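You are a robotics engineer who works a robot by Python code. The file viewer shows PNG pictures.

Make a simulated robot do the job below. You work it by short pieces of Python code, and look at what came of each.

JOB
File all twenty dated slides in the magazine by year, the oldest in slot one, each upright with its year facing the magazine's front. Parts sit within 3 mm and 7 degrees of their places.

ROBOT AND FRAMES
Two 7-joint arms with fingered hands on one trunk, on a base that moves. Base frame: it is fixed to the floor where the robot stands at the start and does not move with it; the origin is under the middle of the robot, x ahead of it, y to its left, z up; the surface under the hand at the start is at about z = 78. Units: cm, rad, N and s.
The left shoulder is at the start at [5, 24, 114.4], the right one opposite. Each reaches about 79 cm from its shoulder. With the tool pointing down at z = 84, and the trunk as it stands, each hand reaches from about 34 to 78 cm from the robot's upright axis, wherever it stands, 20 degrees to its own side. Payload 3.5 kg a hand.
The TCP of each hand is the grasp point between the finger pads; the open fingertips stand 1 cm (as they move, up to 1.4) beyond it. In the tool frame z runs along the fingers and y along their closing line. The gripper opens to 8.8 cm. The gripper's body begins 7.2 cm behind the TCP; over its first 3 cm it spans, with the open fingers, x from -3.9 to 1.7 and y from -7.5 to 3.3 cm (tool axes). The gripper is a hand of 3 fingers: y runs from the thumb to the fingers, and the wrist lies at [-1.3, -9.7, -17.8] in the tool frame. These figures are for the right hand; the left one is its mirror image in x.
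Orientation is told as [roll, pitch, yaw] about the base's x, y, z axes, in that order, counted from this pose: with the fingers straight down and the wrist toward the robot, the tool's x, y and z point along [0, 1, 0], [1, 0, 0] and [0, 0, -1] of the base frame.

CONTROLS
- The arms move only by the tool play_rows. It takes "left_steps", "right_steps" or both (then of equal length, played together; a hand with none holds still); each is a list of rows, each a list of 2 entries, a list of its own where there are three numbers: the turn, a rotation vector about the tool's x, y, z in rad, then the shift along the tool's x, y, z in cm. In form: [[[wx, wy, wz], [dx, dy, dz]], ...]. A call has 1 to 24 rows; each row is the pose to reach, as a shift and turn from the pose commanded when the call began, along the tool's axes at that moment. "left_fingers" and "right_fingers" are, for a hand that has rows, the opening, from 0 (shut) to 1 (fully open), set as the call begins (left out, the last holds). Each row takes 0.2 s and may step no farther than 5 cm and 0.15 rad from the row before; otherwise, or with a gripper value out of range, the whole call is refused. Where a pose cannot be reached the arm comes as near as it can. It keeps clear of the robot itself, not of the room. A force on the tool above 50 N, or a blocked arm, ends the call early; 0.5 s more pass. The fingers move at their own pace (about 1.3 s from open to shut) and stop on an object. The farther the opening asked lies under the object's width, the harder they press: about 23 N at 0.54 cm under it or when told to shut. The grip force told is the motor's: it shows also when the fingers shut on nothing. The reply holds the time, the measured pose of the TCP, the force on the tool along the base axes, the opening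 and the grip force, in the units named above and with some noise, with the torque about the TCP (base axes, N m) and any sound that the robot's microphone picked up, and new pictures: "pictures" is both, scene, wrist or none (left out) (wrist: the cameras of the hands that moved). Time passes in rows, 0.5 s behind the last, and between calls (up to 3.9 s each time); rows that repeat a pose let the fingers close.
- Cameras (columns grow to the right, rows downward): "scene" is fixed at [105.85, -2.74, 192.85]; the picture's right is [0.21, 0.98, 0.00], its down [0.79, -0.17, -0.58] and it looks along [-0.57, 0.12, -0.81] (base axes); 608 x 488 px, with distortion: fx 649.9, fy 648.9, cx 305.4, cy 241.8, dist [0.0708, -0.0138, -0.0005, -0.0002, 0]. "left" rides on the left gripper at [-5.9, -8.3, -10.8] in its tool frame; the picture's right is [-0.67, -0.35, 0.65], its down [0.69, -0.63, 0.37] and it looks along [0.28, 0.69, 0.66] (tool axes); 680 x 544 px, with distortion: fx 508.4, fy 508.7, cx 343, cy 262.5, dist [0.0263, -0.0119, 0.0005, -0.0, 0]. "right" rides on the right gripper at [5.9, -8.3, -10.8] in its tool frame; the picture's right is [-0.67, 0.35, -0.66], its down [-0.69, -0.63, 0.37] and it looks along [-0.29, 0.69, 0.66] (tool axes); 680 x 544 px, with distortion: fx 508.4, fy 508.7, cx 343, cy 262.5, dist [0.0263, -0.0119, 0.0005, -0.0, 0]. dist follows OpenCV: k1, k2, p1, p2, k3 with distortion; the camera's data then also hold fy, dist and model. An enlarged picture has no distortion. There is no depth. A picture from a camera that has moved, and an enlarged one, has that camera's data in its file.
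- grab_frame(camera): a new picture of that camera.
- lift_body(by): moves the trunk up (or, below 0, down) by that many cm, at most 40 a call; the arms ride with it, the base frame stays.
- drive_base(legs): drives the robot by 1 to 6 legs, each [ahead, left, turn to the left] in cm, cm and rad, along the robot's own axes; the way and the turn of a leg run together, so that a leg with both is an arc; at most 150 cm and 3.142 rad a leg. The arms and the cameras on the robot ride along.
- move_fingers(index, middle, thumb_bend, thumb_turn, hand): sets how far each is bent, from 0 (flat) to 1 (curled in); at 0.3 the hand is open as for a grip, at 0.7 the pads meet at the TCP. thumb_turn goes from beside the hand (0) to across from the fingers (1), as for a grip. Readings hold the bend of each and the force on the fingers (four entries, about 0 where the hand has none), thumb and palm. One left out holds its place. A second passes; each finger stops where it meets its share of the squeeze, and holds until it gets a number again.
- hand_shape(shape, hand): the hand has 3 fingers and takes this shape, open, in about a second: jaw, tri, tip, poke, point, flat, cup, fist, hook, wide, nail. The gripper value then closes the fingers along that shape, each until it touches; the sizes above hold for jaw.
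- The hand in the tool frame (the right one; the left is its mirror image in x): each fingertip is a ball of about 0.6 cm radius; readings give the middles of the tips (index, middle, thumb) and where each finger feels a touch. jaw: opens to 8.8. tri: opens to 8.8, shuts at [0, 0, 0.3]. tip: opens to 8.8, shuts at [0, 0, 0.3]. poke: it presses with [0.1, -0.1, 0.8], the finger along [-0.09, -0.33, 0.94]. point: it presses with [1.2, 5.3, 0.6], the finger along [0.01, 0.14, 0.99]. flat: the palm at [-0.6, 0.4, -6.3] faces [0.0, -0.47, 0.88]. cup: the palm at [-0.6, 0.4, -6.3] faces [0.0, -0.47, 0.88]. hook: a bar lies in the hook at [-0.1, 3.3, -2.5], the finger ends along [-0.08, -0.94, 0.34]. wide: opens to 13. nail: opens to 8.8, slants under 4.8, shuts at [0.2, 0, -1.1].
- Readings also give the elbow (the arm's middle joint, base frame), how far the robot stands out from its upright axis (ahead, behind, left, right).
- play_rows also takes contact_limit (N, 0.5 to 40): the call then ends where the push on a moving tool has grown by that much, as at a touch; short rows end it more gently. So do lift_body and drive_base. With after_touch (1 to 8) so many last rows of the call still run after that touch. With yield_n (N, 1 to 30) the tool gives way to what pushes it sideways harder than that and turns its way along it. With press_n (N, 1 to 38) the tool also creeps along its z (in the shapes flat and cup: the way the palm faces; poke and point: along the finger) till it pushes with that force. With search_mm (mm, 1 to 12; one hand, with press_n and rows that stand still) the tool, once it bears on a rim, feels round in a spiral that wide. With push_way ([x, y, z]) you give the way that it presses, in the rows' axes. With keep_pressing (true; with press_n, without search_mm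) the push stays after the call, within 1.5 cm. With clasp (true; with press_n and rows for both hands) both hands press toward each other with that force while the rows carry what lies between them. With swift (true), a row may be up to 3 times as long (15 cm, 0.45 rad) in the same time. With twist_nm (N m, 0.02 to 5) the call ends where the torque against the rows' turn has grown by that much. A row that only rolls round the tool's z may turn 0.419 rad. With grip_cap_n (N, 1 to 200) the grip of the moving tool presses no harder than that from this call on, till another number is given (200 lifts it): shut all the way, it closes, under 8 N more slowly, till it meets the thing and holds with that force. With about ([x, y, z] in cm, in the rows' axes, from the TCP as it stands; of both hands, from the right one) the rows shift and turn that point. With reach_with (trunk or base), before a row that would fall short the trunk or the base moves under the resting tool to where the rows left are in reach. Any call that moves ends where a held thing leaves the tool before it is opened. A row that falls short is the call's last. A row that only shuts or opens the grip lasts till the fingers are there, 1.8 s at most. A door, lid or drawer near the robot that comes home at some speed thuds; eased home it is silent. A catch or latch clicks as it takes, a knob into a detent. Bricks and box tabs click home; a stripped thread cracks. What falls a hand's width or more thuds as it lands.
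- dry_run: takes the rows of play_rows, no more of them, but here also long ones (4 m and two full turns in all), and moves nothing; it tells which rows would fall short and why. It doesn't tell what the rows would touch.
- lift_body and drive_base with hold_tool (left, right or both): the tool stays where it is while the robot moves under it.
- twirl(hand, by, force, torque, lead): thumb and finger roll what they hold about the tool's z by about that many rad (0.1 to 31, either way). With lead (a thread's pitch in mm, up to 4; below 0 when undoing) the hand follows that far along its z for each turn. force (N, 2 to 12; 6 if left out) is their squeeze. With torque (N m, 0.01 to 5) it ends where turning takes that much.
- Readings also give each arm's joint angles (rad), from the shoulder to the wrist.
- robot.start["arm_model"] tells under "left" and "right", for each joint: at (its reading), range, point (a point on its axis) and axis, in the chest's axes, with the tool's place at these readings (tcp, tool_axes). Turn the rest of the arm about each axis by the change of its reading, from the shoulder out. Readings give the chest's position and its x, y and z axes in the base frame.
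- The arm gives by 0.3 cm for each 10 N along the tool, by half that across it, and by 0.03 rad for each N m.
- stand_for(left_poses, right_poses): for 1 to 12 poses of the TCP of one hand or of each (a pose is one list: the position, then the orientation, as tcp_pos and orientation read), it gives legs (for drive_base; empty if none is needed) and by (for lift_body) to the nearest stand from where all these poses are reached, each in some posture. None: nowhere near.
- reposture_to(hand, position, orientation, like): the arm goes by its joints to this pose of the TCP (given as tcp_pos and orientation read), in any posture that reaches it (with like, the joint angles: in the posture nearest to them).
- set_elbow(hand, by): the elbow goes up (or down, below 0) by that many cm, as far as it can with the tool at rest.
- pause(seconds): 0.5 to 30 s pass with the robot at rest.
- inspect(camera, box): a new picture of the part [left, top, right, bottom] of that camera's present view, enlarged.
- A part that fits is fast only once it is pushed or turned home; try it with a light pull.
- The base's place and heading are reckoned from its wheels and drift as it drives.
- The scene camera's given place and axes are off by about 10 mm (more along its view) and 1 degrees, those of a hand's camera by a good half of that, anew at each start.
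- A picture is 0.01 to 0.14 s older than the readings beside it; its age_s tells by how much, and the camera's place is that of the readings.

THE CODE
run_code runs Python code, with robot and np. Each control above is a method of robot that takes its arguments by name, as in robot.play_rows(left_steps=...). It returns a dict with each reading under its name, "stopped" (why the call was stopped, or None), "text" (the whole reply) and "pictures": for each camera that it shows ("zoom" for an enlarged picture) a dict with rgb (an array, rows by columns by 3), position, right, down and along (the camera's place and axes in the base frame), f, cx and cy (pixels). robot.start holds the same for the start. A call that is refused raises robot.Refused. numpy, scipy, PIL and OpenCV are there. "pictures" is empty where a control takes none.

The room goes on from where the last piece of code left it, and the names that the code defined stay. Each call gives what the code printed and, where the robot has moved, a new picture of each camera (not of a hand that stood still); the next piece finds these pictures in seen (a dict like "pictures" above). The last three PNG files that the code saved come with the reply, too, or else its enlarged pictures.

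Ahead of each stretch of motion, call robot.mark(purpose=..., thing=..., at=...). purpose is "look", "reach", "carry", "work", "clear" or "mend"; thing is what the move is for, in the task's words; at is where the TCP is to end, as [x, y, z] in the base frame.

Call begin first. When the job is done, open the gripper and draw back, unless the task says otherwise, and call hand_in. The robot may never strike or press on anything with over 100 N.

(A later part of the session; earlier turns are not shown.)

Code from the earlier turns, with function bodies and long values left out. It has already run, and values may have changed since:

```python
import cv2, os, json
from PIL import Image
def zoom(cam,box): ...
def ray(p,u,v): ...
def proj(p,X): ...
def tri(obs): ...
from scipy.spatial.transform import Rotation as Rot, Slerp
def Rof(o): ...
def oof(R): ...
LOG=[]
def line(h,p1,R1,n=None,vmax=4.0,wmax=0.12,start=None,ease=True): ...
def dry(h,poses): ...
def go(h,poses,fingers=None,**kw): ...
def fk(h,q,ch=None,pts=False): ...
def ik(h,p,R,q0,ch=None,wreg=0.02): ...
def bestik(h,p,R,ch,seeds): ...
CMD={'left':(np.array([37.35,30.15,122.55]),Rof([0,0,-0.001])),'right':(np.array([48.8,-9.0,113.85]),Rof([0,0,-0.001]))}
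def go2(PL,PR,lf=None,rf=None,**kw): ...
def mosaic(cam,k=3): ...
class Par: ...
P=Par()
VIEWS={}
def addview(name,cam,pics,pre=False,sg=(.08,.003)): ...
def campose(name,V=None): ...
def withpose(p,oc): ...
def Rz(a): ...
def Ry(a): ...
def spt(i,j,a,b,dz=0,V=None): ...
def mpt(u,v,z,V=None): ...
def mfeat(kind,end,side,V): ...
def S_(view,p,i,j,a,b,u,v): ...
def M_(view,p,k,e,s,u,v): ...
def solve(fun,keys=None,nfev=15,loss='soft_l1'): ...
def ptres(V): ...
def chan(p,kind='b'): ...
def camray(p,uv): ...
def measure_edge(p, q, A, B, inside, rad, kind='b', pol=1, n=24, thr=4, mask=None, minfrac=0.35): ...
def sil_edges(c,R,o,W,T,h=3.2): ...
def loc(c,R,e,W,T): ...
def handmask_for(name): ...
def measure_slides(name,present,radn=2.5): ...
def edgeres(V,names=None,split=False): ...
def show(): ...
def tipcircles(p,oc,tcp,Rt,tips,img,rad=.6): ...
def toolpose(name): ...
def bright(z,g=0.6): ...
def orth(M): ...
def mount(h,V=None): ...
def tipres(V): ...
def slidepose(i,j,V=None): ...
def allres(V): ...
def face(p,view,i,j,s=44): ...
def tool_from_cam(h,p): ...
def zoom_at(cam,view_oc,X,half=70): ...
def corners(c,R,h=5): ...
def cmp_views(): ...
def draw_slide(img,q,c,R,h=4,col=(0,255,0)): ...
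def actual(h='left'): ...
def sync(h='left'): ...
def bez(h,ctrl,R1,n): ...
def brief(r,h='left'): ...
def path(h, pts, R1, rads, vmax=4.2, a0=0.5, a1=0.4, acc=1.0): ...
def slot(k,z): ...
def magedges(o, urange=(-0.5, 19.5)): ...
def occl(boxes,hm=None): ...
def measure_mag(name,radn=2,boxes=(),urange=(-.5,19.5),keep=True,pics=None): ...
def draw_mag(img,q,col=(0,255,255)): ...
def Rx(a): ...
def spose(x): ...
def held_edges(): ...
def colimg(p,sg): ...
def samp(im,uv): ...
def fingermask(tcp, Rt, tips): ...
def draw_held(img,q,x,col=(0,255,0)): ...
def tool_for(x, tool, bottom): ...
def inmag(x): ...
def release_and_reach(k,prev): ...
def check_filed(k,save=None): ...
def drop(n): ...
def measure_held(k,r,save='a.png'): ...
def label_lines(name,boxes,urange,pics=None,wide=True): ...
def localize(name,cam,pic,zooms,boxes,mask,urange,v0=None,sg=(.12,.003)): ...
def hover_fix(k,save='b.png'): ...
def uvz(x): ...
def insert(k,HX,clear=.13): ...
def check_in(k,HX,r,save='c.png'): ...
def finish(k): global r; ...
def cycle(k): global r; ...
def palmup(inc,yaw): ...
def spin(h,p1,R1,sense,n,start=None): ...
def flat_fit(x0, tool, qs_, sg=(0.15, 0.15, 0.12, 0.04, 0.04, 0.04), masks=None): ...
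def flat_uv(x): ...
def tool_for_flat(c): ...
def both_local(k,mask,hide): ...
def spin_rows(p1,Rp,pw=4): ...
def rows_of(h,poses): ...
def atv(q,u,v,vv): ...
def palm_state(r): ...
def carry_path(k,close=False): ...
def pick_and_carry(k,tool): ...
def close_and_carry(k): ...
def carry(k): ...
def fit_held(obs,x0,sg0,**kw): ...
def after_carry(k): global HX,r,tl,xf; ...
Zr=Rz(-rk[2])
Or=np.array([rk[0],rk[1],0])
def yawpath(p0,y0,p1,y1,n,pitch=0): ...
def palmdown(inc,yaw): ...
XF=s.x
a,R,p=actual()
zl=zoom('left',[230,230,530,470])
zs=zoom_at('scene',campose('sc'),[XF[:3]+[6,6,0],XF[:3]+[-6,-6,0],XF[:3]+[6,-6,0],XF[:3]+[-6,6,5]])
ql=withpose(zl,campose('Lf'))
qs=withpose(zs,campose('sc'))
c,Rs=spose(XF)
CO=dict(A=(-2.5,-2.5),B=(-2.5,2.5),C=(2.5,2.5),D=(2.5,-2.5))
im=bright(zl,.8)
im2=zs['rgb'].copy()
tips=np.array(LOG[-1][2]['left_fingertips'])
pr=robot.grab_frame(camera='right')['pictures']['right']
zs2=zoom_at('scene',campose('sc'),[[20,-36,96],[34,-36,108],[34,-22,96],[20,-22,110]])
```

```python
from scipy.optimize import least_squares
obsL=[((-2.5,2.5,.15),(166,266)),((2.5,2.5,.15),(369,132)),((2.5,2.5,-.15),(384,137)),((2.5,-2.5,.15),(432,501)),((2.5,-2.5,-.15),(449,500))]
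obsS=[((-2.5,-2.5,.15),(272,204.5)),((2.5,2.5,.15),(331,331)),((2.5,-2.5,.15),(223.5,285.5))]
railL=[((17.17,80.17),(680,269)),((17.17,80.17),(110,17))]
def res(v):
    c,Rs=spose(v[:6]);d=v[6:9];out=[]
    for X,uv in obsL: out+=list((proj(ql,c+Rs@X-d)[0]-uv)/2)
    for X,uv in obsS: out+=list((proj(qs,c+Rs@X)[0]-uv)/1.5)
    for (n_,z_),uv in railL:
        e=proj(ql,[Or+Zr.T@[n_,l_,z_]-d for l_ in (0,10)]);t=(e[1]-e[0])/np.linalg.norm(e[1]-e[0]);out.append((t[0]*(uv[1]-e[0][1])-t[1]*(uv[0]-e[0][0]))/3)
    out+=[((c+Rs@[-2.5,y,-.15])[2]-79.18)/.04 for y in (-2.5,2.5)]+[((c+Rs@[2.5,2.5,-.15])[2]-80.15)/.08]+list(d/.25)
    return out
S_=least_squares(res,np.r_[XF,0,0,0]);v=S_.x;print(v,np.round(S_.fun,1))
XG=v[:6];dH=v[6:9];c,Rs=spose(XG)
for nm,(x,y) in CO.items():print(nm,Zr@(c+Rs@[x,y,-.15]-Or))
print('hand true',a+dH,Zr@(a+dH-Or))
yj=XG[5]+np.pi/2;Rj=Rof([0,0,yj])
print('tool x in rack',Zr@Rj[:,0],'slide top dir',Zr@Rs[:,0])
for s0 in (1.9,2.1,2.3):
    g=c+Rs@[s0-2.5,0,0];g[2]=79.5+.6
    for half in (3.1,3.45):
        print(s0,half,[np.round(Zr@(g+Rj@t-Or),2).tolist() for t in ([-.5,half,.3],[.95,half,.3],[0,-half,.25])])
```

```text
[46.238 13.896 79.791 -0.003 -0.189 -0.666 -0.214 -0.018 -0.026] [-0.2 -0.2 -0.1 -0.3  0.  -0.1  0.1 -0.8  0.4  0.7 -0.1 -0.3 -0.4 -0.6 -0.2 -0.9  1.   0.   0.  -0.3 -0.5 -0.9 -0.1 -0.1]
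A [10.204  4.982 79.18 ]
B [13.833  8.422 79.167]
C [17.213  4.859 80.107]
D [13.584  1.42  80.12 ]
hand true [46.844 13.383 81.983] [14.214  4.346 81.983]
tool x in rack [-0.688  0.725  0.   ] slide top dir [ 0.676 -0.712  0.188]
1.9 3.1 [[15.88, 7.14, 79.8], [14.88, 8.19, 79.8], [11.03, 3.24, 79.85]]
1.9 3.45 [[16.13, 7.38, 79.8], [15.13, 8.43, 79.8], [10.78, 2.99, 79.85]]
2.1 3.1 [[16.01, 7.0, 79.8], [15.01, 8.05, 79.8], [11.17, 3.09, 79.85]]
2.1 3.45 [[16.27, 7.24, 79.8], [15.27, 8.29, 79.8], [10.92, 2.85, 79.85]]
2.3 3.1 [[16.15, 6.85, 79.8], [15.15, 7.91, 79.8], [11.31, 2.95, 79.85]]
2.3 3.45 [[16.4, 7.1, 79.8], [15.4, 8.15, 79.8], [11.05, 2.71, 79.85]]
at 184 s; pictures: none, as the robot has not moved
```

```python
c,Rs=spose(XG);g=c+Rs@[-.1,0,0]
robot.mark(purpose='mend',thing='fallen slide 1982',at=[float(g[0]),float(g[1]),80.1])
r=robot.hand_shape(shape='jaw',hand='left');brief(r)
CMD['left']=(a+dH,R)
r=go('left',line('left',np.r_[g[:2]+[.15,-.15],81.7],Rof([0,0,1.06]),n=4),fingers=0.625,contact_limit=3);brief(r)
a,R,p=actual();print(a,oof(R))
zs=zoom_at('scene',campose('sc'),[XF[:3]+[6,6,0],XF[:3]+[-6,-6,0],XF[:3]+[6,-6,0],XF[:3]+[-6,6,5]]);Image.fromarray(zs['rgb']).save('c.png')
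zr=zoom('right',[210,70,350,182]);Image.fromarray(bright(zr,.8)).save('b.png')
Image.fromarray(p['rgb']).save('a.png')
```

```text
{'stopped': None, 't': 184.7, 'tcp_pos': [47.11, 13.47, 82.07], 'orientation': [-0.005, -0.003, 1.261], 'contact_force': [0.3, 0.5, -0.6], 'gripper_width': 7.68, 'gripper_force': 0.1, 'finger forces': [0.0, 0.1, 0.0, 0.0, 0.1, 0.0], 'fingertips': [[-0.54, 4.78, 0.25], [0.95, 4.43, 0.3], [-0.16, -4.93, 0.13]], 'elbow': [18.35, 19.93, 100.57]}
{'stopped': None, 't': 186.1, 'tcp_pos': [46.48, 13.96, 81.57], 'orientation': [0.001, -0.003, 1.064], 'contact_force': [0.0, -0.2, -0.7], 'gripper_width': 5.6, 'gripper_force': 0.1, 'finger forces': [0.0, 0.0, 0.0, 0.1, 0.0, 0.0], 'fingertips': [[-0.51, 3.41, 0.34], [0.86, 3.43, 0.26], [0.08, -3.41, 0.26]], 'elbow': [17.71, 23.23, 100.81]}
   > left joints allow a turn about the tool's z of: [1.92, -0.873]
[46.53  13.999 81.466] [ 0.004 -0.004  1.064]
at 186 s; pictures: scene, left, c.png, b.png, a.png
```

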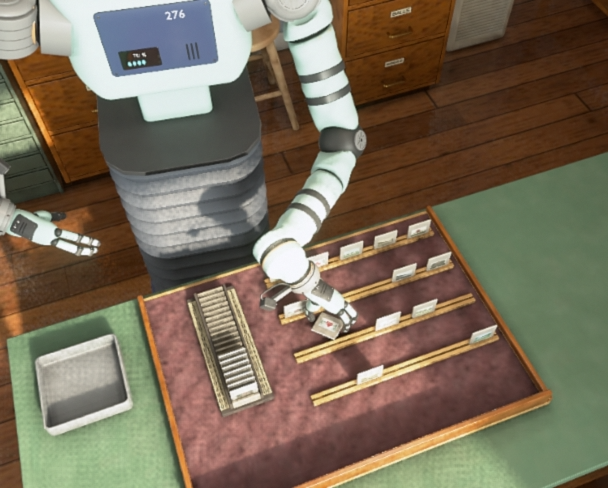

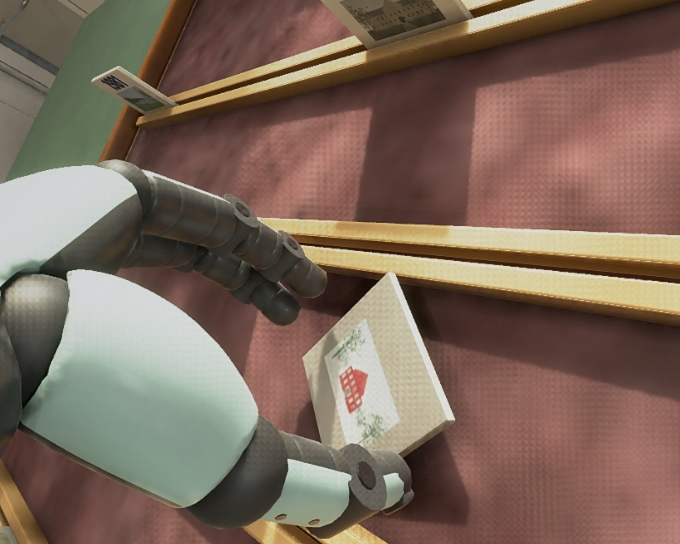

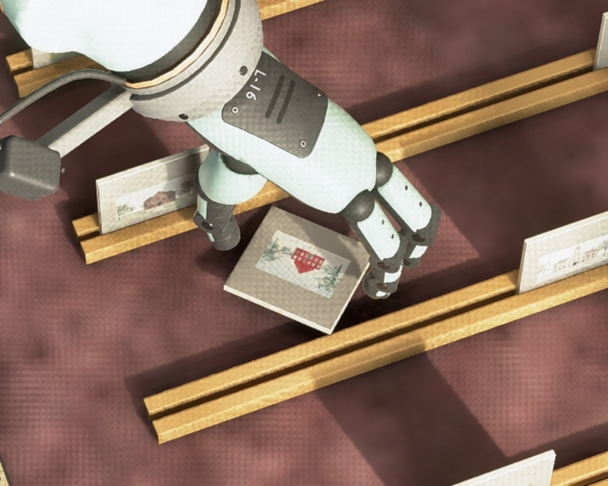

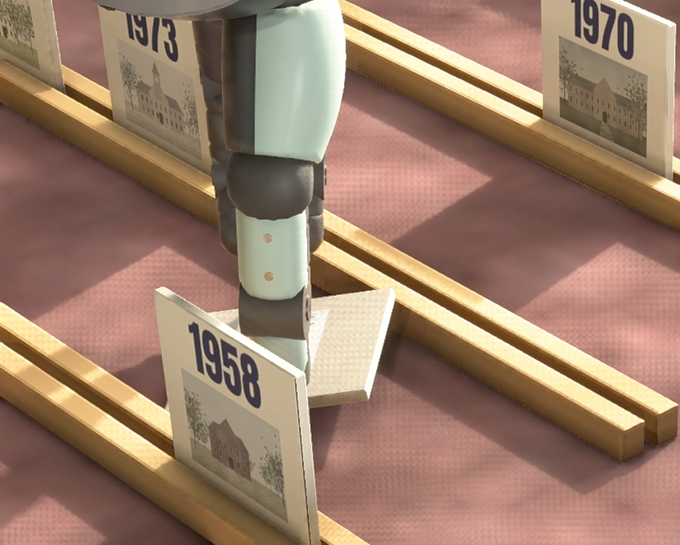

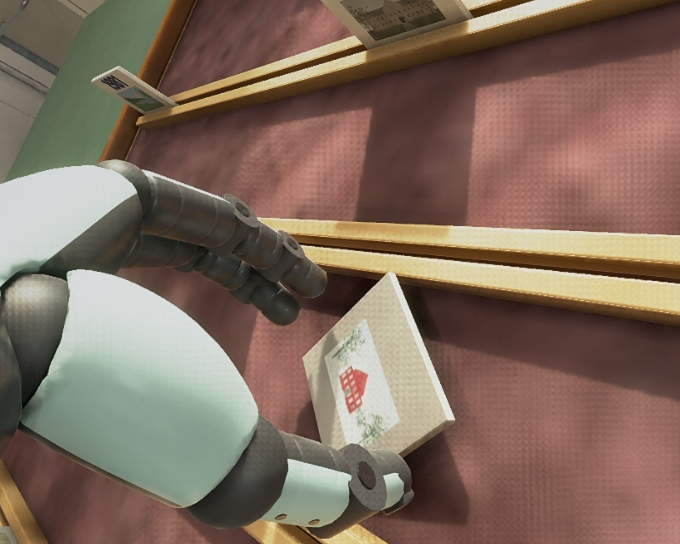

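```python
drop('Lf');addview('Lf','left',[p],sg=(.06,.003));pl=withpose(p,campose('Lf'))
zl=zoom('left',[240,210,540,450]);ql=withpose(zl,campose('Lf'));qs=withpose(zs,campose('sc'))
pr=robot.grab_frame(camera='right')['pictures']['right'];addview('Rf','right',[pr]);P.v['v_Rf']=P.v['v_R6'].copy();qr=withpose(zr,campose('Rf'))
for nm,ob in dict(IPdisc=[(pl,366,475),(qr,308,318)],MCP=[(pl,228,468),(qr,270,183)],idxDIP=[(pl,291,245),(qs,371,283)],idxPIP=[(pl,241,209),(qs,377,259)]).items():
    X=tri(ob);print(nm,X,'tool',R.T@(X[0]-a) if isinstance(X,tuple) else R.T@(X-a))
im=bright(zl,.8);c,Rs=spose(XG)
for h in (.15,-.15): cv2.polylines(im,[(proj(ql,[c+Rs@[x,y,h] for x,y in CO.values()])*16).astype(np.int32)],True,(0,255,0),1,cv2.LINE_AA,4)
for t in r['left_fingertips']: cv2.circle(im,tuple(proj(ql,a+R@t)[0].astype(int).tolist()),3,(255,0,0),-1)
Image.fromarray(im).save('a.png')
print([proj(ql,c+Rs@X)[0].round(1).tolist() for X,_ in obsL]);print('px/cm right',zr['f']/np.linalg.norm(a-qr['position']))
```

```text
IPdisc (array([45.242, 10.375, 82.491]), [0.153, 0.153]) tool [-0.631 -3.789 -1.043]
MCP (array([44.83 , 10.781, 85.721]), [0.194, 0.194]) tool [-0.061 -3.621 -4.27 ]
idxDIP (array([49.29 , 16.106, 82.99 ]), [0.058, 0.058]) tool [-1.384  3.188 -1.516]
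idxPIP (array([49.443, 16.224, 85.043]), [0.168, 0.168]) tool [-1.452  3.374 -3.569]
[[135.3, 347.2], [331.2, 152.8], [347.0, 157.8], [465.3, 495.6], [483.2, 497.2]]
px/cm right 40.224482205067744
at 186 s; pictures: a.png
```

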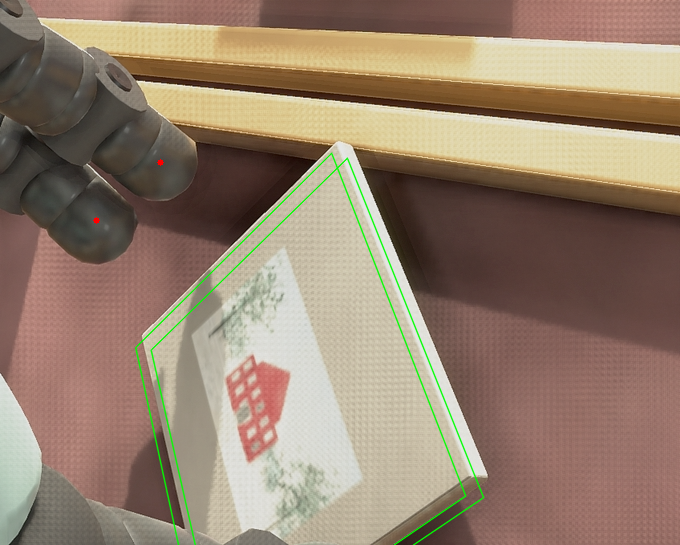

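```python
def off_fit(ql,obs,X=None):
    c,Rs=spose(XG if X is None else X)
    S=least_squares(lambda d:np.r_[np.concatenate([(proj(ql,c+Rs@L-d)[0]-uv)/2 for L,uv in obs]),d/.25],np.zeros(3));print('offset',S.x,np.round(S.fun,1));return S.x
LC=[o[0] for o in obsL]
dH=off_fit(ql,list(zip(LC,[(143,336),(337,144),(352,148),(470,476),(488,476)])))
tl=toolpose('Lf');print(tl[0],a,oof(tl[1]))
CMD['left']=(tl[0]+dH,tl[1])
c,Rs=spose(XG);g=c+Rs@[-.15,-.06,0];Rj=Rof([0,0,XG[5]+np.pi/2])
Pp=line('left',np.r_[g[:2],80.9],Rj,n=3,ease=False);Pp+=line('left',np.r_[g[:2],80.2],Rj,n=3,start=Pp[-1],ease=False)
r=go('left',Pp,contact_limit=2.5);brief(r);print(r.get('left_touch'))
a,R,p=actual();drop('Lf');addview('Lf','left',[p],sg=(.06,.003));zl=zoom('left',[240,230,540,470]);ql=withpose(zl,campose('Lf'));tl=toolpose('Lf');print(tl[0],oof(tl[1]))
im=bright(zl,.8)
for h in (.15,-.15): cv2.polylines(im,[(proj(ql,[c+Rs@[x,y,h] for x,y in CO.values()])*16).astype(np.int32)],True,(0,255,0),1,cv2.LINE_AA,4)
Image.fromarray(im).save('a.png');print([proj(ql,c+Rs@X)[0].round(1).tolist() for X in LC])
zs=zoom_at('scene',campose('sc'),[XF[:3]+[6,6,0],XF[:3]+[-6,-6,0],XF[:3]+[6,-6,0],XF[:3]+[-6,6,5]]);Image.fromarray(zs['rgb']).save('c.png')
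```

```text
offset [-0.186 -0.168  0.208] [ 0.2 -0.2  0.1 -0.6  0.3 -0.1 -0.1 -0.1 -0.4  0.8 -0.7 -0.7  0.8]
[46.53  13.999 81.466] [46.53  13.999 81.466] [ 0.004 -0.004  1.064]
{'stopped': None, 't': 187.6, 'tcp_pos': [46.19, 13.86, 80.27], 'orientation': [0.002, 0.005, 0.907], 'contact_force': [0.3, 0.1, 0.1], 'gripper_width': 5.6, 'gripper_force': 0.0, 'finger forces': [0.0, 0.8, 0.0, 0.1, 0.0, 0.1], 'fingertips': [[-0.51, 3.41, 0.34], [0.86, 3.43, 0.26], [0.08, -3.41, 0.26]], 'elbow': [17.5, 25.92, 101.6]}
   > left joints allow a turn about the tool's z of: [1.745, -1.047]
[None, [0.59, 3.34, 0.87], None]
[46.271 13.969 80.213] [0.005 0.003 0.909]
[[71.2, 300.6], [250.2, 54.5], [267.0, 59.7], [424.6, 356.0], [443.6, 358.2]]
at 188 s; pictures: scene, left, a.png, c.png
```

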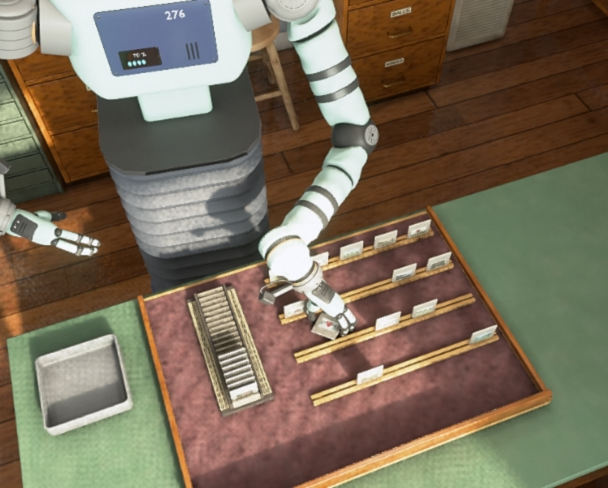

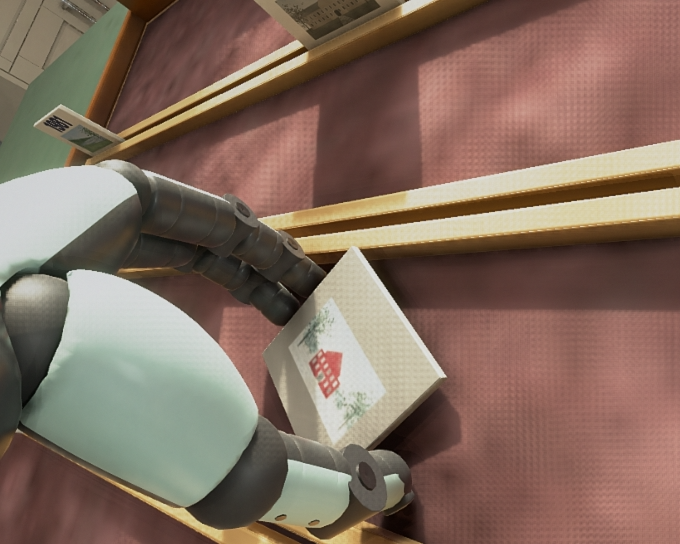

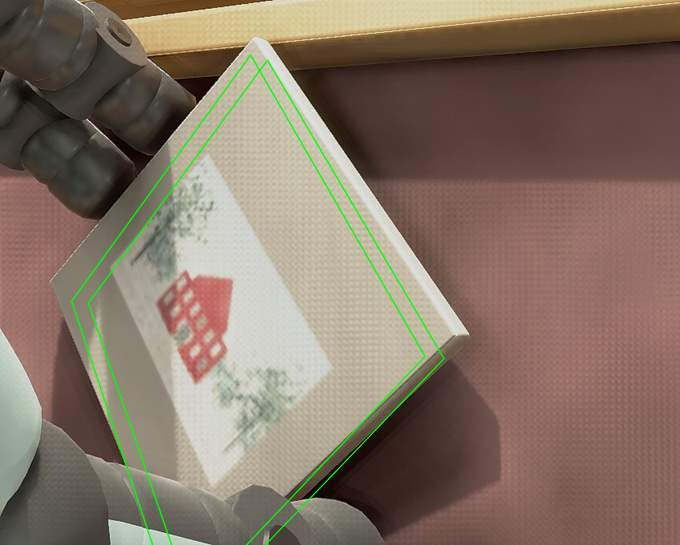

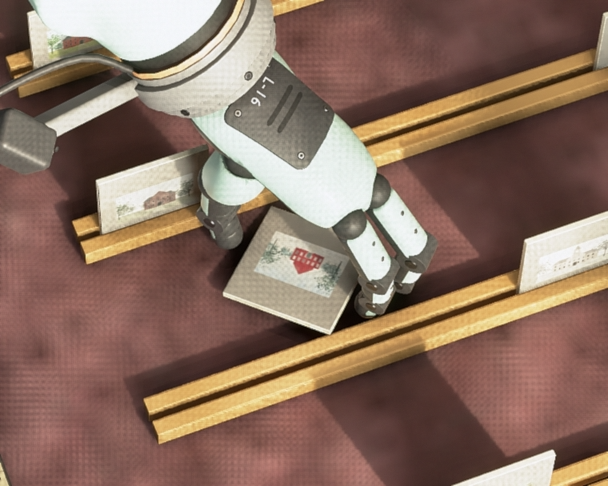

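```python
zs=zoom_at('scene',campose('sc'),[XF[:3]+[3.5,3.5,0],XF[:3]+[-3.5,-3.5,0],XF[:3]+[3.5,-3.5,0],XF[:3]+[-3.5,3.5,1]]);qs=withpose(zs,campose('sc'))
zr=zoom('right',[225,110,315,182]);qr=withpose(zr,campose('Rf'))
Image.fromarray(bright(zr,.8)).save('b.png');Image.fromarray(zs['rgb']).save('c.png')
c,Rs=spose(XG)
for nm,(x,y) in CO.items():print(nm,proj(qs,c+Rs@[x,y,.15]),proj(qr,c+Rs@[x,y,.15]))
```

```text
A [[270.179 175.164]] [[127.431 327.753]]
B [[389.249 224.981]] [[189.717 167.711]]
C [[336.571 317.99 ]] [[490.665 126.467]]
D [[214.927 265.921]] [[446.873 286.017]]
at 188 s; pictures: b.png, c.png
```

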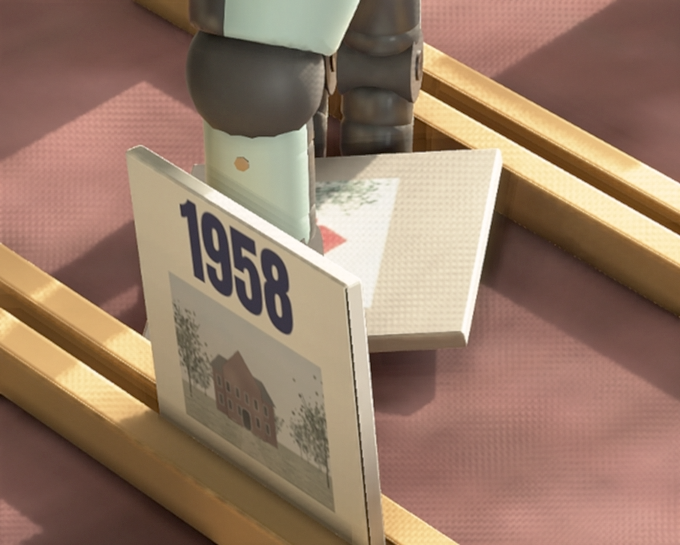

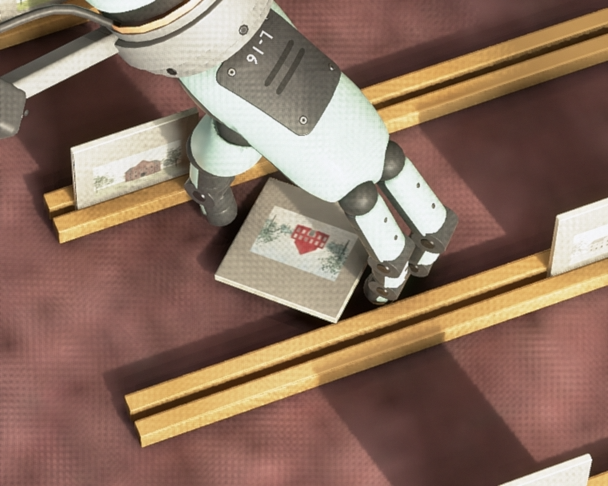

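```python
obsL=list(zip(LC,[(49,283),(254,38),(266,41),(456,334),(470,336)]))
obsS=[((-2.5,-2.5,.15),(270,178)),((2.5,2.5,.15),(336,319)),((2.5,-2.5,.15),(215,276))]
railL=[((17.17,80.17),(680,33)),((17.17,80.17),(330,60))]
def res(v):
    c,Rs=spose(v[:6]);d=v[6:9];out=[]
    for X,uv in obsL: out+=list((proj(ql,c+Rs@X-d)[0]-uv)/2)
    for X,uv in obsS: out+=list((proj(qs,c+Rs@X)[0]-uv)/1.5)
    out+=[((c+Rs@[-2.5,-2.5,-.15])[2]-79.18)/.05]+list(d/.2)
    return out
S_=least_squares(res,np.r_[XG,0,0,0]);v=S_.x;print(v,np.round(S_.fun,1))
XH=v[:6];dH=v[6:9];c,Rs=spose(XH)
for nm,(x,y) in CO.items():print(nm,Zr@(c+Rs@[x,y,-.15]-Or))
for t in r['left_fingertips']:
    X=tl[0]+dH+tl[1]@t;print('tip',Zr@(X-Or),'in slide',Rs.T@(X-c))
Image.fromarray(bright(zl,.8)).save('a.png')
```

```text
[46.333 13.887 79.812  0.093 -0.1   -0.657 -0.146 -0.049  0.008] [ 0.2 -0.3 -0.9 -0.6  0.4  0.7 -0.1  0.1  0.4  0.1 -0.3 -0.3  0.6  0.5 -0.2 -0.1  0.  -0.7 -0.2  0. ]
A [10.301  4.961 79.182]
B [13.85   8.453 79.647]
C [17.306  4.873 80.144]
D [13.756  1.382 79.679]
tip [16.397  6.968 79.868] in slide [ 0.345  3.292 -0.286]
tip [15.466  7.973 79.954] in slide [-1.009  3.34  -0.068]
tip [11.059  2.684 79.971] in slide [-0.267 -3.479  0.513]
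at 188 s; pictures: a.png
```

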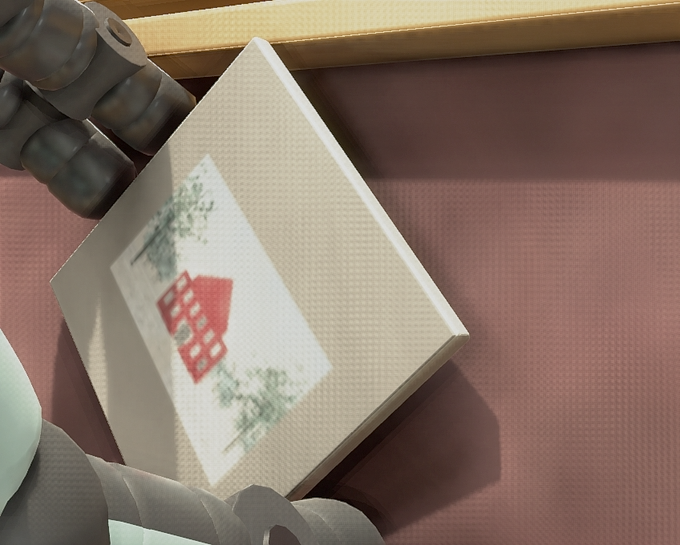

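```python
CMD['left']=(tl[0]+dH,tl[1]);c,Rs=spose(XH)
Rk=Rof([0,0,XH[5]+np.pi/2+np.radians(15)])@Rot.from_rotvec([0,0,0]).as_matrix()
# tilt: fingers a little higher than thumb, index higher than middle
best=None
tipsN=np.array([[-.5,3.54,.28],[.88,3.54,.28],[.05,-3.54,.28]])
def rr(w):
    Rt=Rk@Rot.from_rotvec([w[0],w[1],0]).as_matrix();return (w[2]+(tipsN@Rt.T)[:,2])-[80.08,80.0,79.9]
w=least_squares(rr,[0,0,80.2]).x;Rt=Rk@Rot.from_rotvec([w[0],w[1],0]).as_matrix();print(w,oof(Rt))
g=c+Rs@[.4,.1,0];g=np.r_[g[:2]-(Rt@[0,0,.28])[:2],w[2]]
for t in tipsN: X=g+Rt@t;print(Zr@(X-Or),Rs.T@(X-c))
r=go('left',line('left',g,Rt,n=4),fingers=0.665,contact_limit=3);brief(r);print(r.get('left_touch'))
def look_flat(X,box=[240,230,540,470]):
    global a,R,p,zl,ql,tl,zs,qs
    c,Rs=spose(X);a,R,p=actual();drop('Lf');addview('Lf','left',[p],sg=(.06,.003));zl=zoom('left',box);ql=withpose(zl,campose('Lf'));tl=toolpose('Lf');print(tl[0],oof(tl[1]))
    im=bright(zl,.8)
    for L in LC: cv2.circle(im,tuple(proj(ql,c+Rs@L)[0].round().astype(int).tolist()),2,(0,255,0),-1)
    Image.fromarray(im).save('a.png');print([proj(ql,c+Rs@L)[0].round(1).tolist() for L in LC])
    zs=zoom_at('scene',campose('sc'),[c+[3.5,3.5,0],c+[-3.5,-3.5,0],c+[3.5,-3.5,0],c+[-3.5,3.5,1]]);qs=withpose(zs,campose('sc'));im=zs['rgb'].copy()
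    for x,y in CO.values(): cv2.circle(im,tuple(proj(qs,c+Rs@[x,y,.15])[0].round().astype(int).tolist()),2,(0,255,0),-1)
    Image.fromarray(im).save('c.png')
look_flat(XH)
```

```text
[-0.021 -0.058 80.256] [-0.058 -0.021  1.176]
[16.379  7.479 80.08 ] [-0.012  3.656 -0.071]
[15.199  8.19  80.   ] [-1.344  3.307  0.015]
[12.266  1.693 79.9  ] [ 1.269 -3.32   0.273]
{'stopped': None, 't': 189.1, 'tcp_pos': [46.66, 13.7, 80.36], 'orientation': [-0.061, -0.019, 1.175], 'contact_force': [-0.1, -0.6, 0.8], 'gripper_width': 5.94, 'gripper_force': 0.1, 'finger forces': [0.0, 0.0, 0.1, 0.1, 0.0, 0.0], 'fingertips': [[-0.51, 3.48, 0.26], [0.94, 3.6, 0.37], [-0.06, -3.65, 0.29]], 'elbow': [17.62, 22.72, 100.63]}
   > left joints allow a turn about the tool's z of: [6.283, -0.873]
None
[46.578 13.827 80.422] [-0.061 -0.018  1.177]
[[60.2, 251.0], [304.1, 83.0], [318.3, 89.5], [418.3, 462.4], [433.8, 464.1]]
at 189 s; pictures: scene, left, a.png, c.png
```

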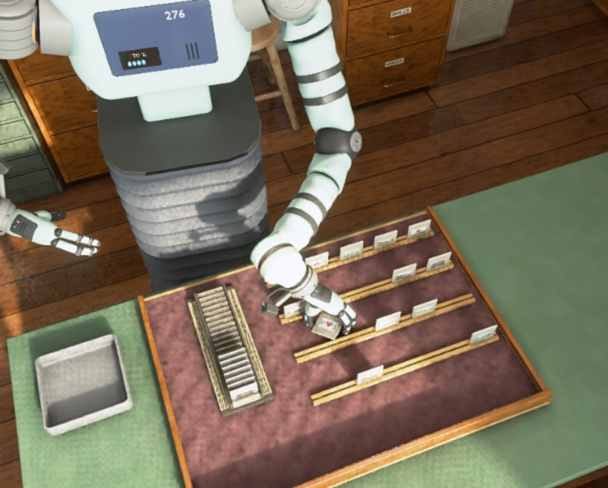

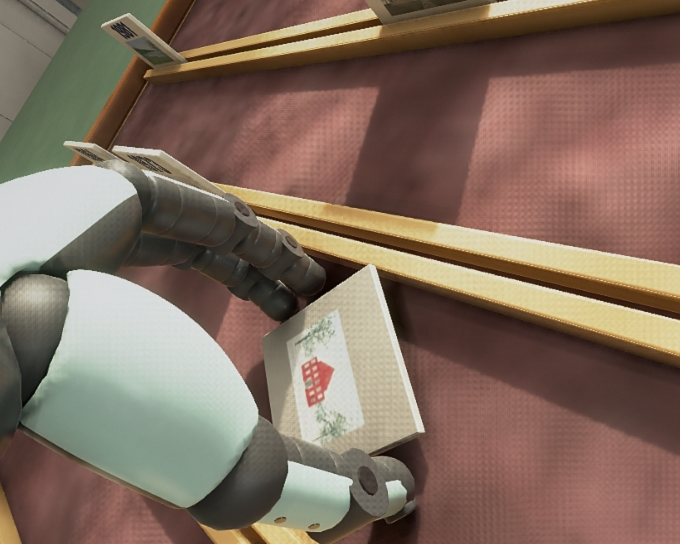

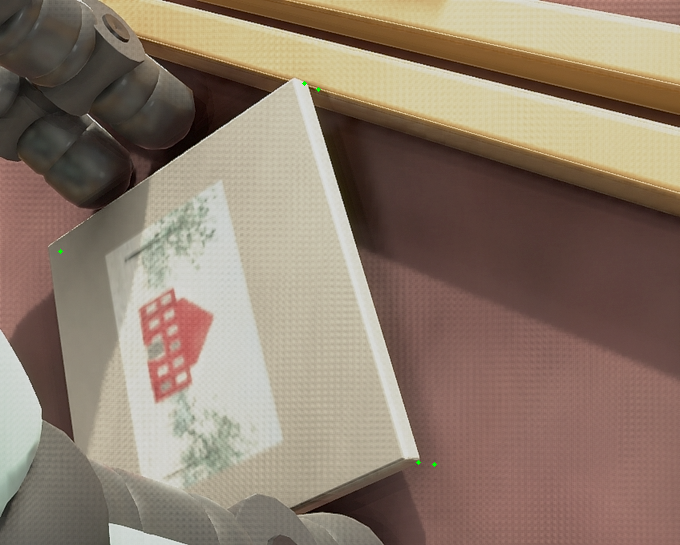

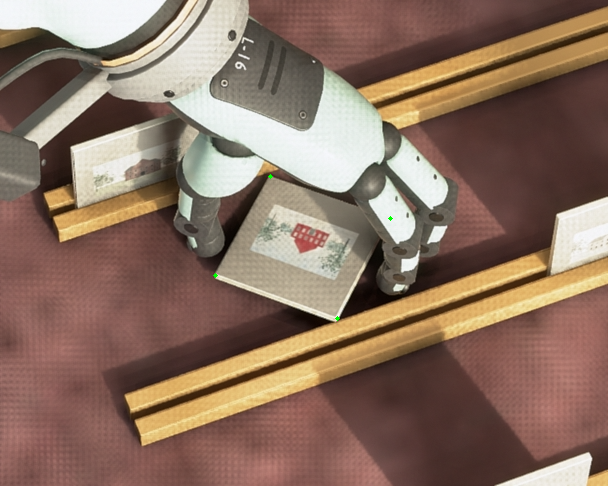

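```python
dH=off_fit(ql,list(zip(LC,[(48,246),(295,78),(309,84),(402,458),(419,459)])),XH)
c,Rs=spose(XH)
for t in r['left_fingertips']:
    X=tl[0]+dH+tl[1]@t;print('tip',Zr@(X-Or),'in slide',Rs.T@(X-c))
```

```text
offset [ 0.026 -0.085 -0.152] [ 0.7  0.4 -1.4 -0.1 -1.2  0.2  1.1 -0.4  0.5  0.   0.1 -0.3 -0.6]
tip [16.271  7.453 80.105] in slide [-0.066  3.563 -0.031]
tip [15.099  8.3   79.908] in slide [-1.501  3.304 -0.061]
tip [12.221  1.57  79.918] in slide [ 1.328 -3.437  0.296]
at 189 s; pictures: none, as the robot has not moved
```

```python
CMD['left']=(tl[0]+dH,tl[1]);p0,Ra=CMD['left']
piv=p0+Ra@[0,3.5,.28];Rn=Ra@Rot.from_rotvec([-.026,0,0]).as_matrix();pn=piv-Rn@[0,3.5,.28]
print((pn+Rn@[0,-3.6,.28])[2],(p0+Ra@[0,-3.6,.28])[2])
assert (pn+Rn@[0,-3.6,.28])[2]<(p0+Ra@[0,-3.6,.28])[2]
r=go('left',line('left',pn,Rn,n=2,ease=False),contact_limit=2.5);brief(r);print(r.get('left_touch'))
r=go('left',[CMD['left']]*2,fingers=0.0,grip_cap_n=5);brief(r);print(r.get('left_touch'))
look_flat(XH)
```

```text
79.74056788282185 79.92472557297977
STOPPED stopped in row 2 (left hand): the force on the tool changed by as much as was asked; the commanded pose now lies on the row's line, as far along as the tool got
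{'stopped': "stopped in row 2 (left hand): the force on the tool changed by as much as was asked; the commanded pose now lies on the row's line, as far along as the tool got", 't': 190.3, 'tcp_pos': [46.83, 13.84, 80.3], 'orientation': [-0.065, -0.032, 1.175], 'contact_force': [0.7, -0.8, 1.2], 'gripper_width': 5.94, 'gripper_force': 0.1, 'finger forces': [0.0, 0.0, 0.1, 0.1, 0.3, 0.0], 'fingertips': [[-0.51, 3.48, 0.26], [0.94, 3.6, 0.37], [-0.06, -3.65, 0.29]], 'elbow': [17.62, 22.72, 100.63]}
   > left joints allow a turn about the tool's z of: [6.283, -0.873]
   > stopped in row 2 (left hand): the force on the tool changed by as much as was asked; the commanded pose now lies on the row's line, as far along as the tool got
None
{'stopped': None, 't': 191.6, 'tcp_pos': [46.81, 13.81, 80.33], 'orientation': [-0.065, -0.032, 1.175], 'contact_force': [0.2, 0.0, 1.3], 'gripper_width': 4.82, 'gripper_force': 5.5, 'finger forces': [2.1, 1.2, 0.0, 0.1, 3.3, 0.0], 'fingertips': [[-0.52, 2.69, 0.46], [0.8, 3.04, 0.35], [-0.05, -3.22, 0.33]], 'elbow': [17.52, 22.68, 100.46]}
   > left joints allow a turn about the tool's z of: [6.283, -0.873]
[[-0.44, 2.3, 0.44], [1.02, 2.54, 0.38], [-0.05, -2.83, 0.42]]
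[46.731 13.851 80.279] [-0.063 -0.032  1.174]
[[50.3, 259.1], [293.5, 89.8], [308.1, 96.4], [404.3, 472.6], [420.3, 474.4]]
at 192 s; pictures: scene, left, a.png, c.png
```

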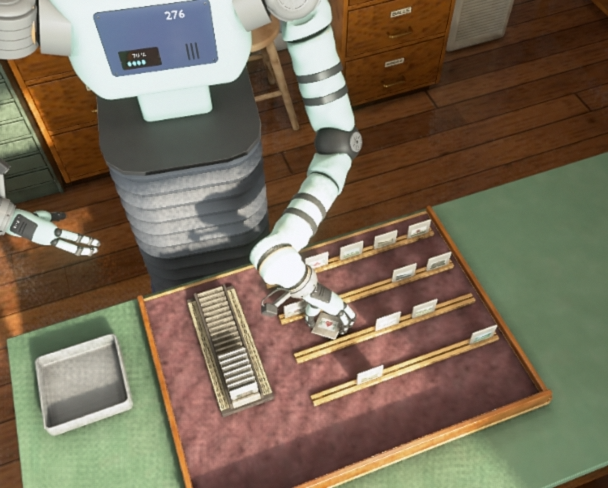

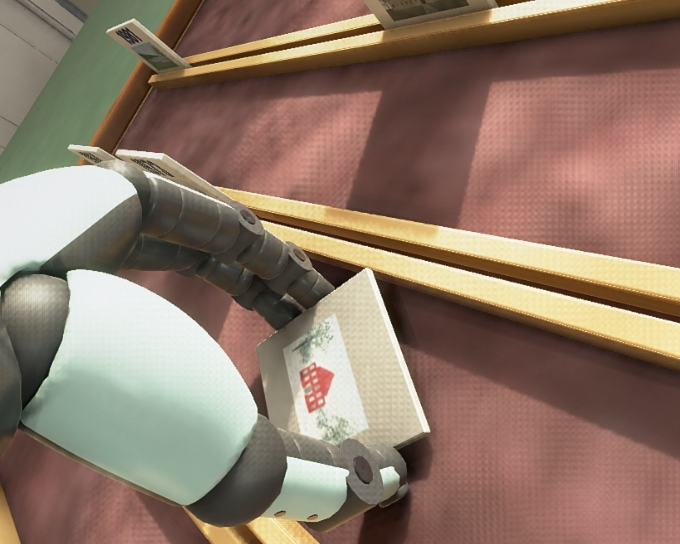

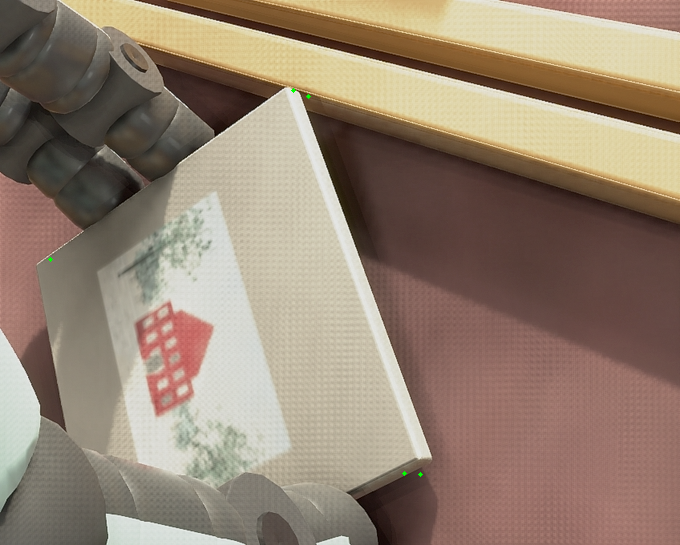

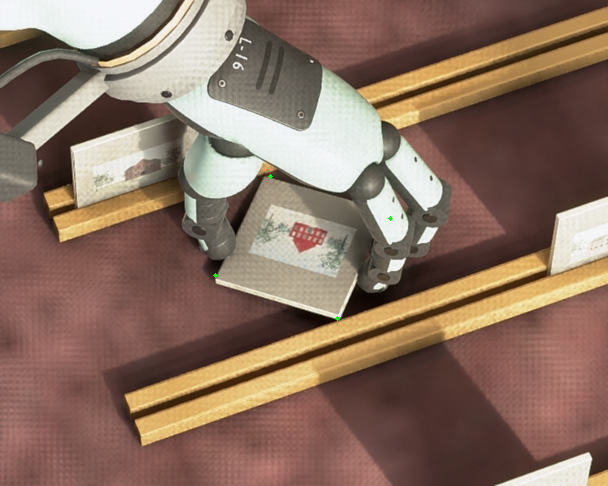

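```python
obsL=list(zip(LC,[(37,265),(287,87),(299,92),(416,459),(432,460)]))
obsS=[((-2.5,-2.5,.15),(268,180)),((2.5,2.5,.15),(340,316)),((2.5,-2.5,.15),(216,281))]
S_=least_squares(res,np.r_[XH,0,0,0]);v=S_.x;print(v,np.round(S_.fun,1))
XI=v[:6];dH=v[6:9];c,Rs=spose(XI);CMD['left']=(tl[0]+dH,tl[1]);p0,Ra=CMD['left']
INH=(Ra.T@(c-p0),Ra.T@Rs);print('in hand',INH)
for t in r['left_fingertips']:print(Rs.T@(p0+Ra@t-c))
def tool_flat(c,yaw):
    Rt=Rz(yaw)@INH[1].T;return np.array(c)-Rt@INH[0],Rt
y1=XI[5]-.5
pa,Ra1=tool_flat(np.r_[c[:2],81.0],XI[5]-.03)
cb=Or+Zr.T@[18.04,4.0,80.95];pb,Rb=tool_flat(cb,y1);print(pa,oof(Ra1),pb,oof(Rb))
Pp=[(p0+[0,0,.25],Ra)];Pp+=line('left',pa,Ra1,n=3,start=Pp[-1],ease=False);Pp+=line('left',pb,Rb,n=8,start=Pp[-1])
for pp,RR in Pp:
    cc=pp+RR@INH[0];Rr=RR@INH[1];print(np.round(Zr@(cc-Or),2),'low corner',round(min((cc+Rr@[x,y,-.15])[2] for x,y in CO.values()),2),'tips',[np.round((Zr@(pp+RR@t-Or))[[0,2]],2).tolist() for t in r['left_fingertips']])
print(dry('left',Pp))
```

```text
[46.372 13.901 79.827  0.131 -0.071 -0.616  0.028 -0.032  0.039] [ 0.5 -0.5 -0.9 -0.3 -0.1  0.3  0.6  0.1 -0.1  0.2 -0.8 -1.1  0.4  1.1  0.4 -0.1 -0.1  0.1 -0.2  0.2]
in hand (array([ 0.418, -0.09 ,  0.462]), array([[-0.977, -0.213,  0.035],
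       [-0.215,  0.973, -0.081],
       [-0.017, -0.087, -0.996]]))
[ 0.319  2.905 -0.255]
[-1.043  2.975 -0.128]
[ 1.131 -2.936  0.369]
[46.819 13.835 81.439] [0.035 0.081 1.142] [51.048 13.337 81.389] [0.035 0.081 0.672]
[13.82  4.93 80.08] low corner 79.42 tips [[16.06, 80.23], [15.11, 80.26], [12.6, 80.14]]
[13.82  4.93 80.38] low corner 79.9 tips [[16.08, 80.4], [15.14, 80.47], [12.57, 80.55]]
[13.82  4.93 80.69] low corner 80.37 tips [[16.1, 80.57], [15.18, 80.67], [12.54, 80.96]]
[13.82  4.93 81.  ] low corner 80.85 tips [[16.12, 80.74], [15.21, 80.87], [12.53, 81.37]]
[14.    4.89 81.  ] low corner 80.85 tips [[16.33, 80.74], [15.45, 80.87], [12.65, 81.37]]
[14.48  4.78 80.99] low corner 80.84 tips [[16.9, 80.74], [16.07, 80.86], [12.97, 81.36]]
[15.15  4.64 80.98] low corner 80.83 tips [[17.68, 80.73], [16.94, 80.86], [13.44, 81.35]]
[15.92  4.47 80.97] low corner 80.82 tips [[18.57, 80.72], [17.93, 80.85], [13.99, 81.34]]
[16.7   4.3  80.97] low corner 80.82 tips [[19.44, 80.71], [18.91, 80.84], [14.56, 81.33]]
[17.38  4.15 80.96] low corner 80.81 tips [[20.19, 80.7], [19.75, 80.83], [15.07, 81.33]]
[17.86  4.04 80.95] low corner 80.8 tips [[20.71, 80.7], [20.34, 80.82], [15.44, 81.32]]
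[18.04  4.   80.95] low corner 80.8 tips [[20.91, 80.69], [20.56, 80.82], [15.59, 81.32]]
every row is in reach
left fingertips at the last pose, as now bent (base frame): [[53.4, 14.5, 80.6], [52.8, 15.8, 80.7], [48.5, 11.3, 81.2]]
at 192 s; pictures: scene
```

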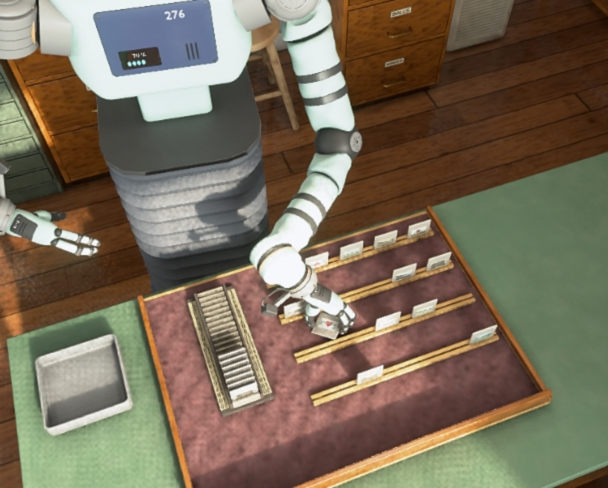

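```python
pa,Ra1=tool_flat(np.r_[c[:2],81.35],XI[5]-.03)
cb=Or+Zr.T@[18.04,4.0,81.3];pb,Rb=tool_flat(cb,y1);pc,_=tool_flat(cb-[0,0,.88],y1)
Pp=[(p0+[0,0,.25],Ra)];Pp+=line('left',pa,Ra1,n=3,start=Pp[-1],ease=False);Pp+=line('left',pb,Rb,n=7,start=Pp[-1]);Pp+=line('left',pc,Rb,n=3,start=Pp[-1],ease=False)
robot.mark(purpose='mend',thing='slide 1982 onto rack 3 for a deeper grip',at=pc.tolist())
r=go('left',Pp);brief(r);print(r.get('left_touch'))
XJ=np.r_[cb-[0,0,.95],0,0,y1];look_flat(XJ)
zr=zoom('right',[250,95,370,191]);Image.fromarray(bright(zr,.8)).save('b.png')
```

```text
STOPPED stopped in row 4 (left hand): the held thing left the tool; the commanded pose is now the measured one
{'stopped': 'stopped in row 4 (left hand): the held thing left the tool; the commanded pose is now the measured one', 't': 192.7, 'tcp_pos': [46.81, 13.66, 80.93], 'orientation': [-0.036, 0.009, 1.16], 'contact_force': [-0.4, -0.7, 1.2], 'gripper_width': 2.19, 'gripper_force': 0.0, 'finger forces': [0.6, 0.1, 0.0, 0.0, 1.2, 0.0], 'fingertips': [[-0.52, 1.48, 0.44], [0.85, 1.79, 0.34], [-0.08, -1.92, 0.33]], 'elbow': [17.59, 22.64, 100.62]}
   > left joints allow a turn about the tool's z of: [6.283, -0.873]
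   > stopped in row 4 (left hand): the held thing left the tool; the commanded pose is now the measured one
[[-0.59, 1.72, -1.11], None, [0.07, -1.44, 0.63]]
[46.643 13.798 80.872] [-0.033  0.008  1.159]
[[262.5, -82.5], [580.9, -158.2], [591.0, -145.7], [548.1, 239.6], [560.2, 247.3]]
at 193 s; pictures: scene, left, a.png, c.png, b.png
```

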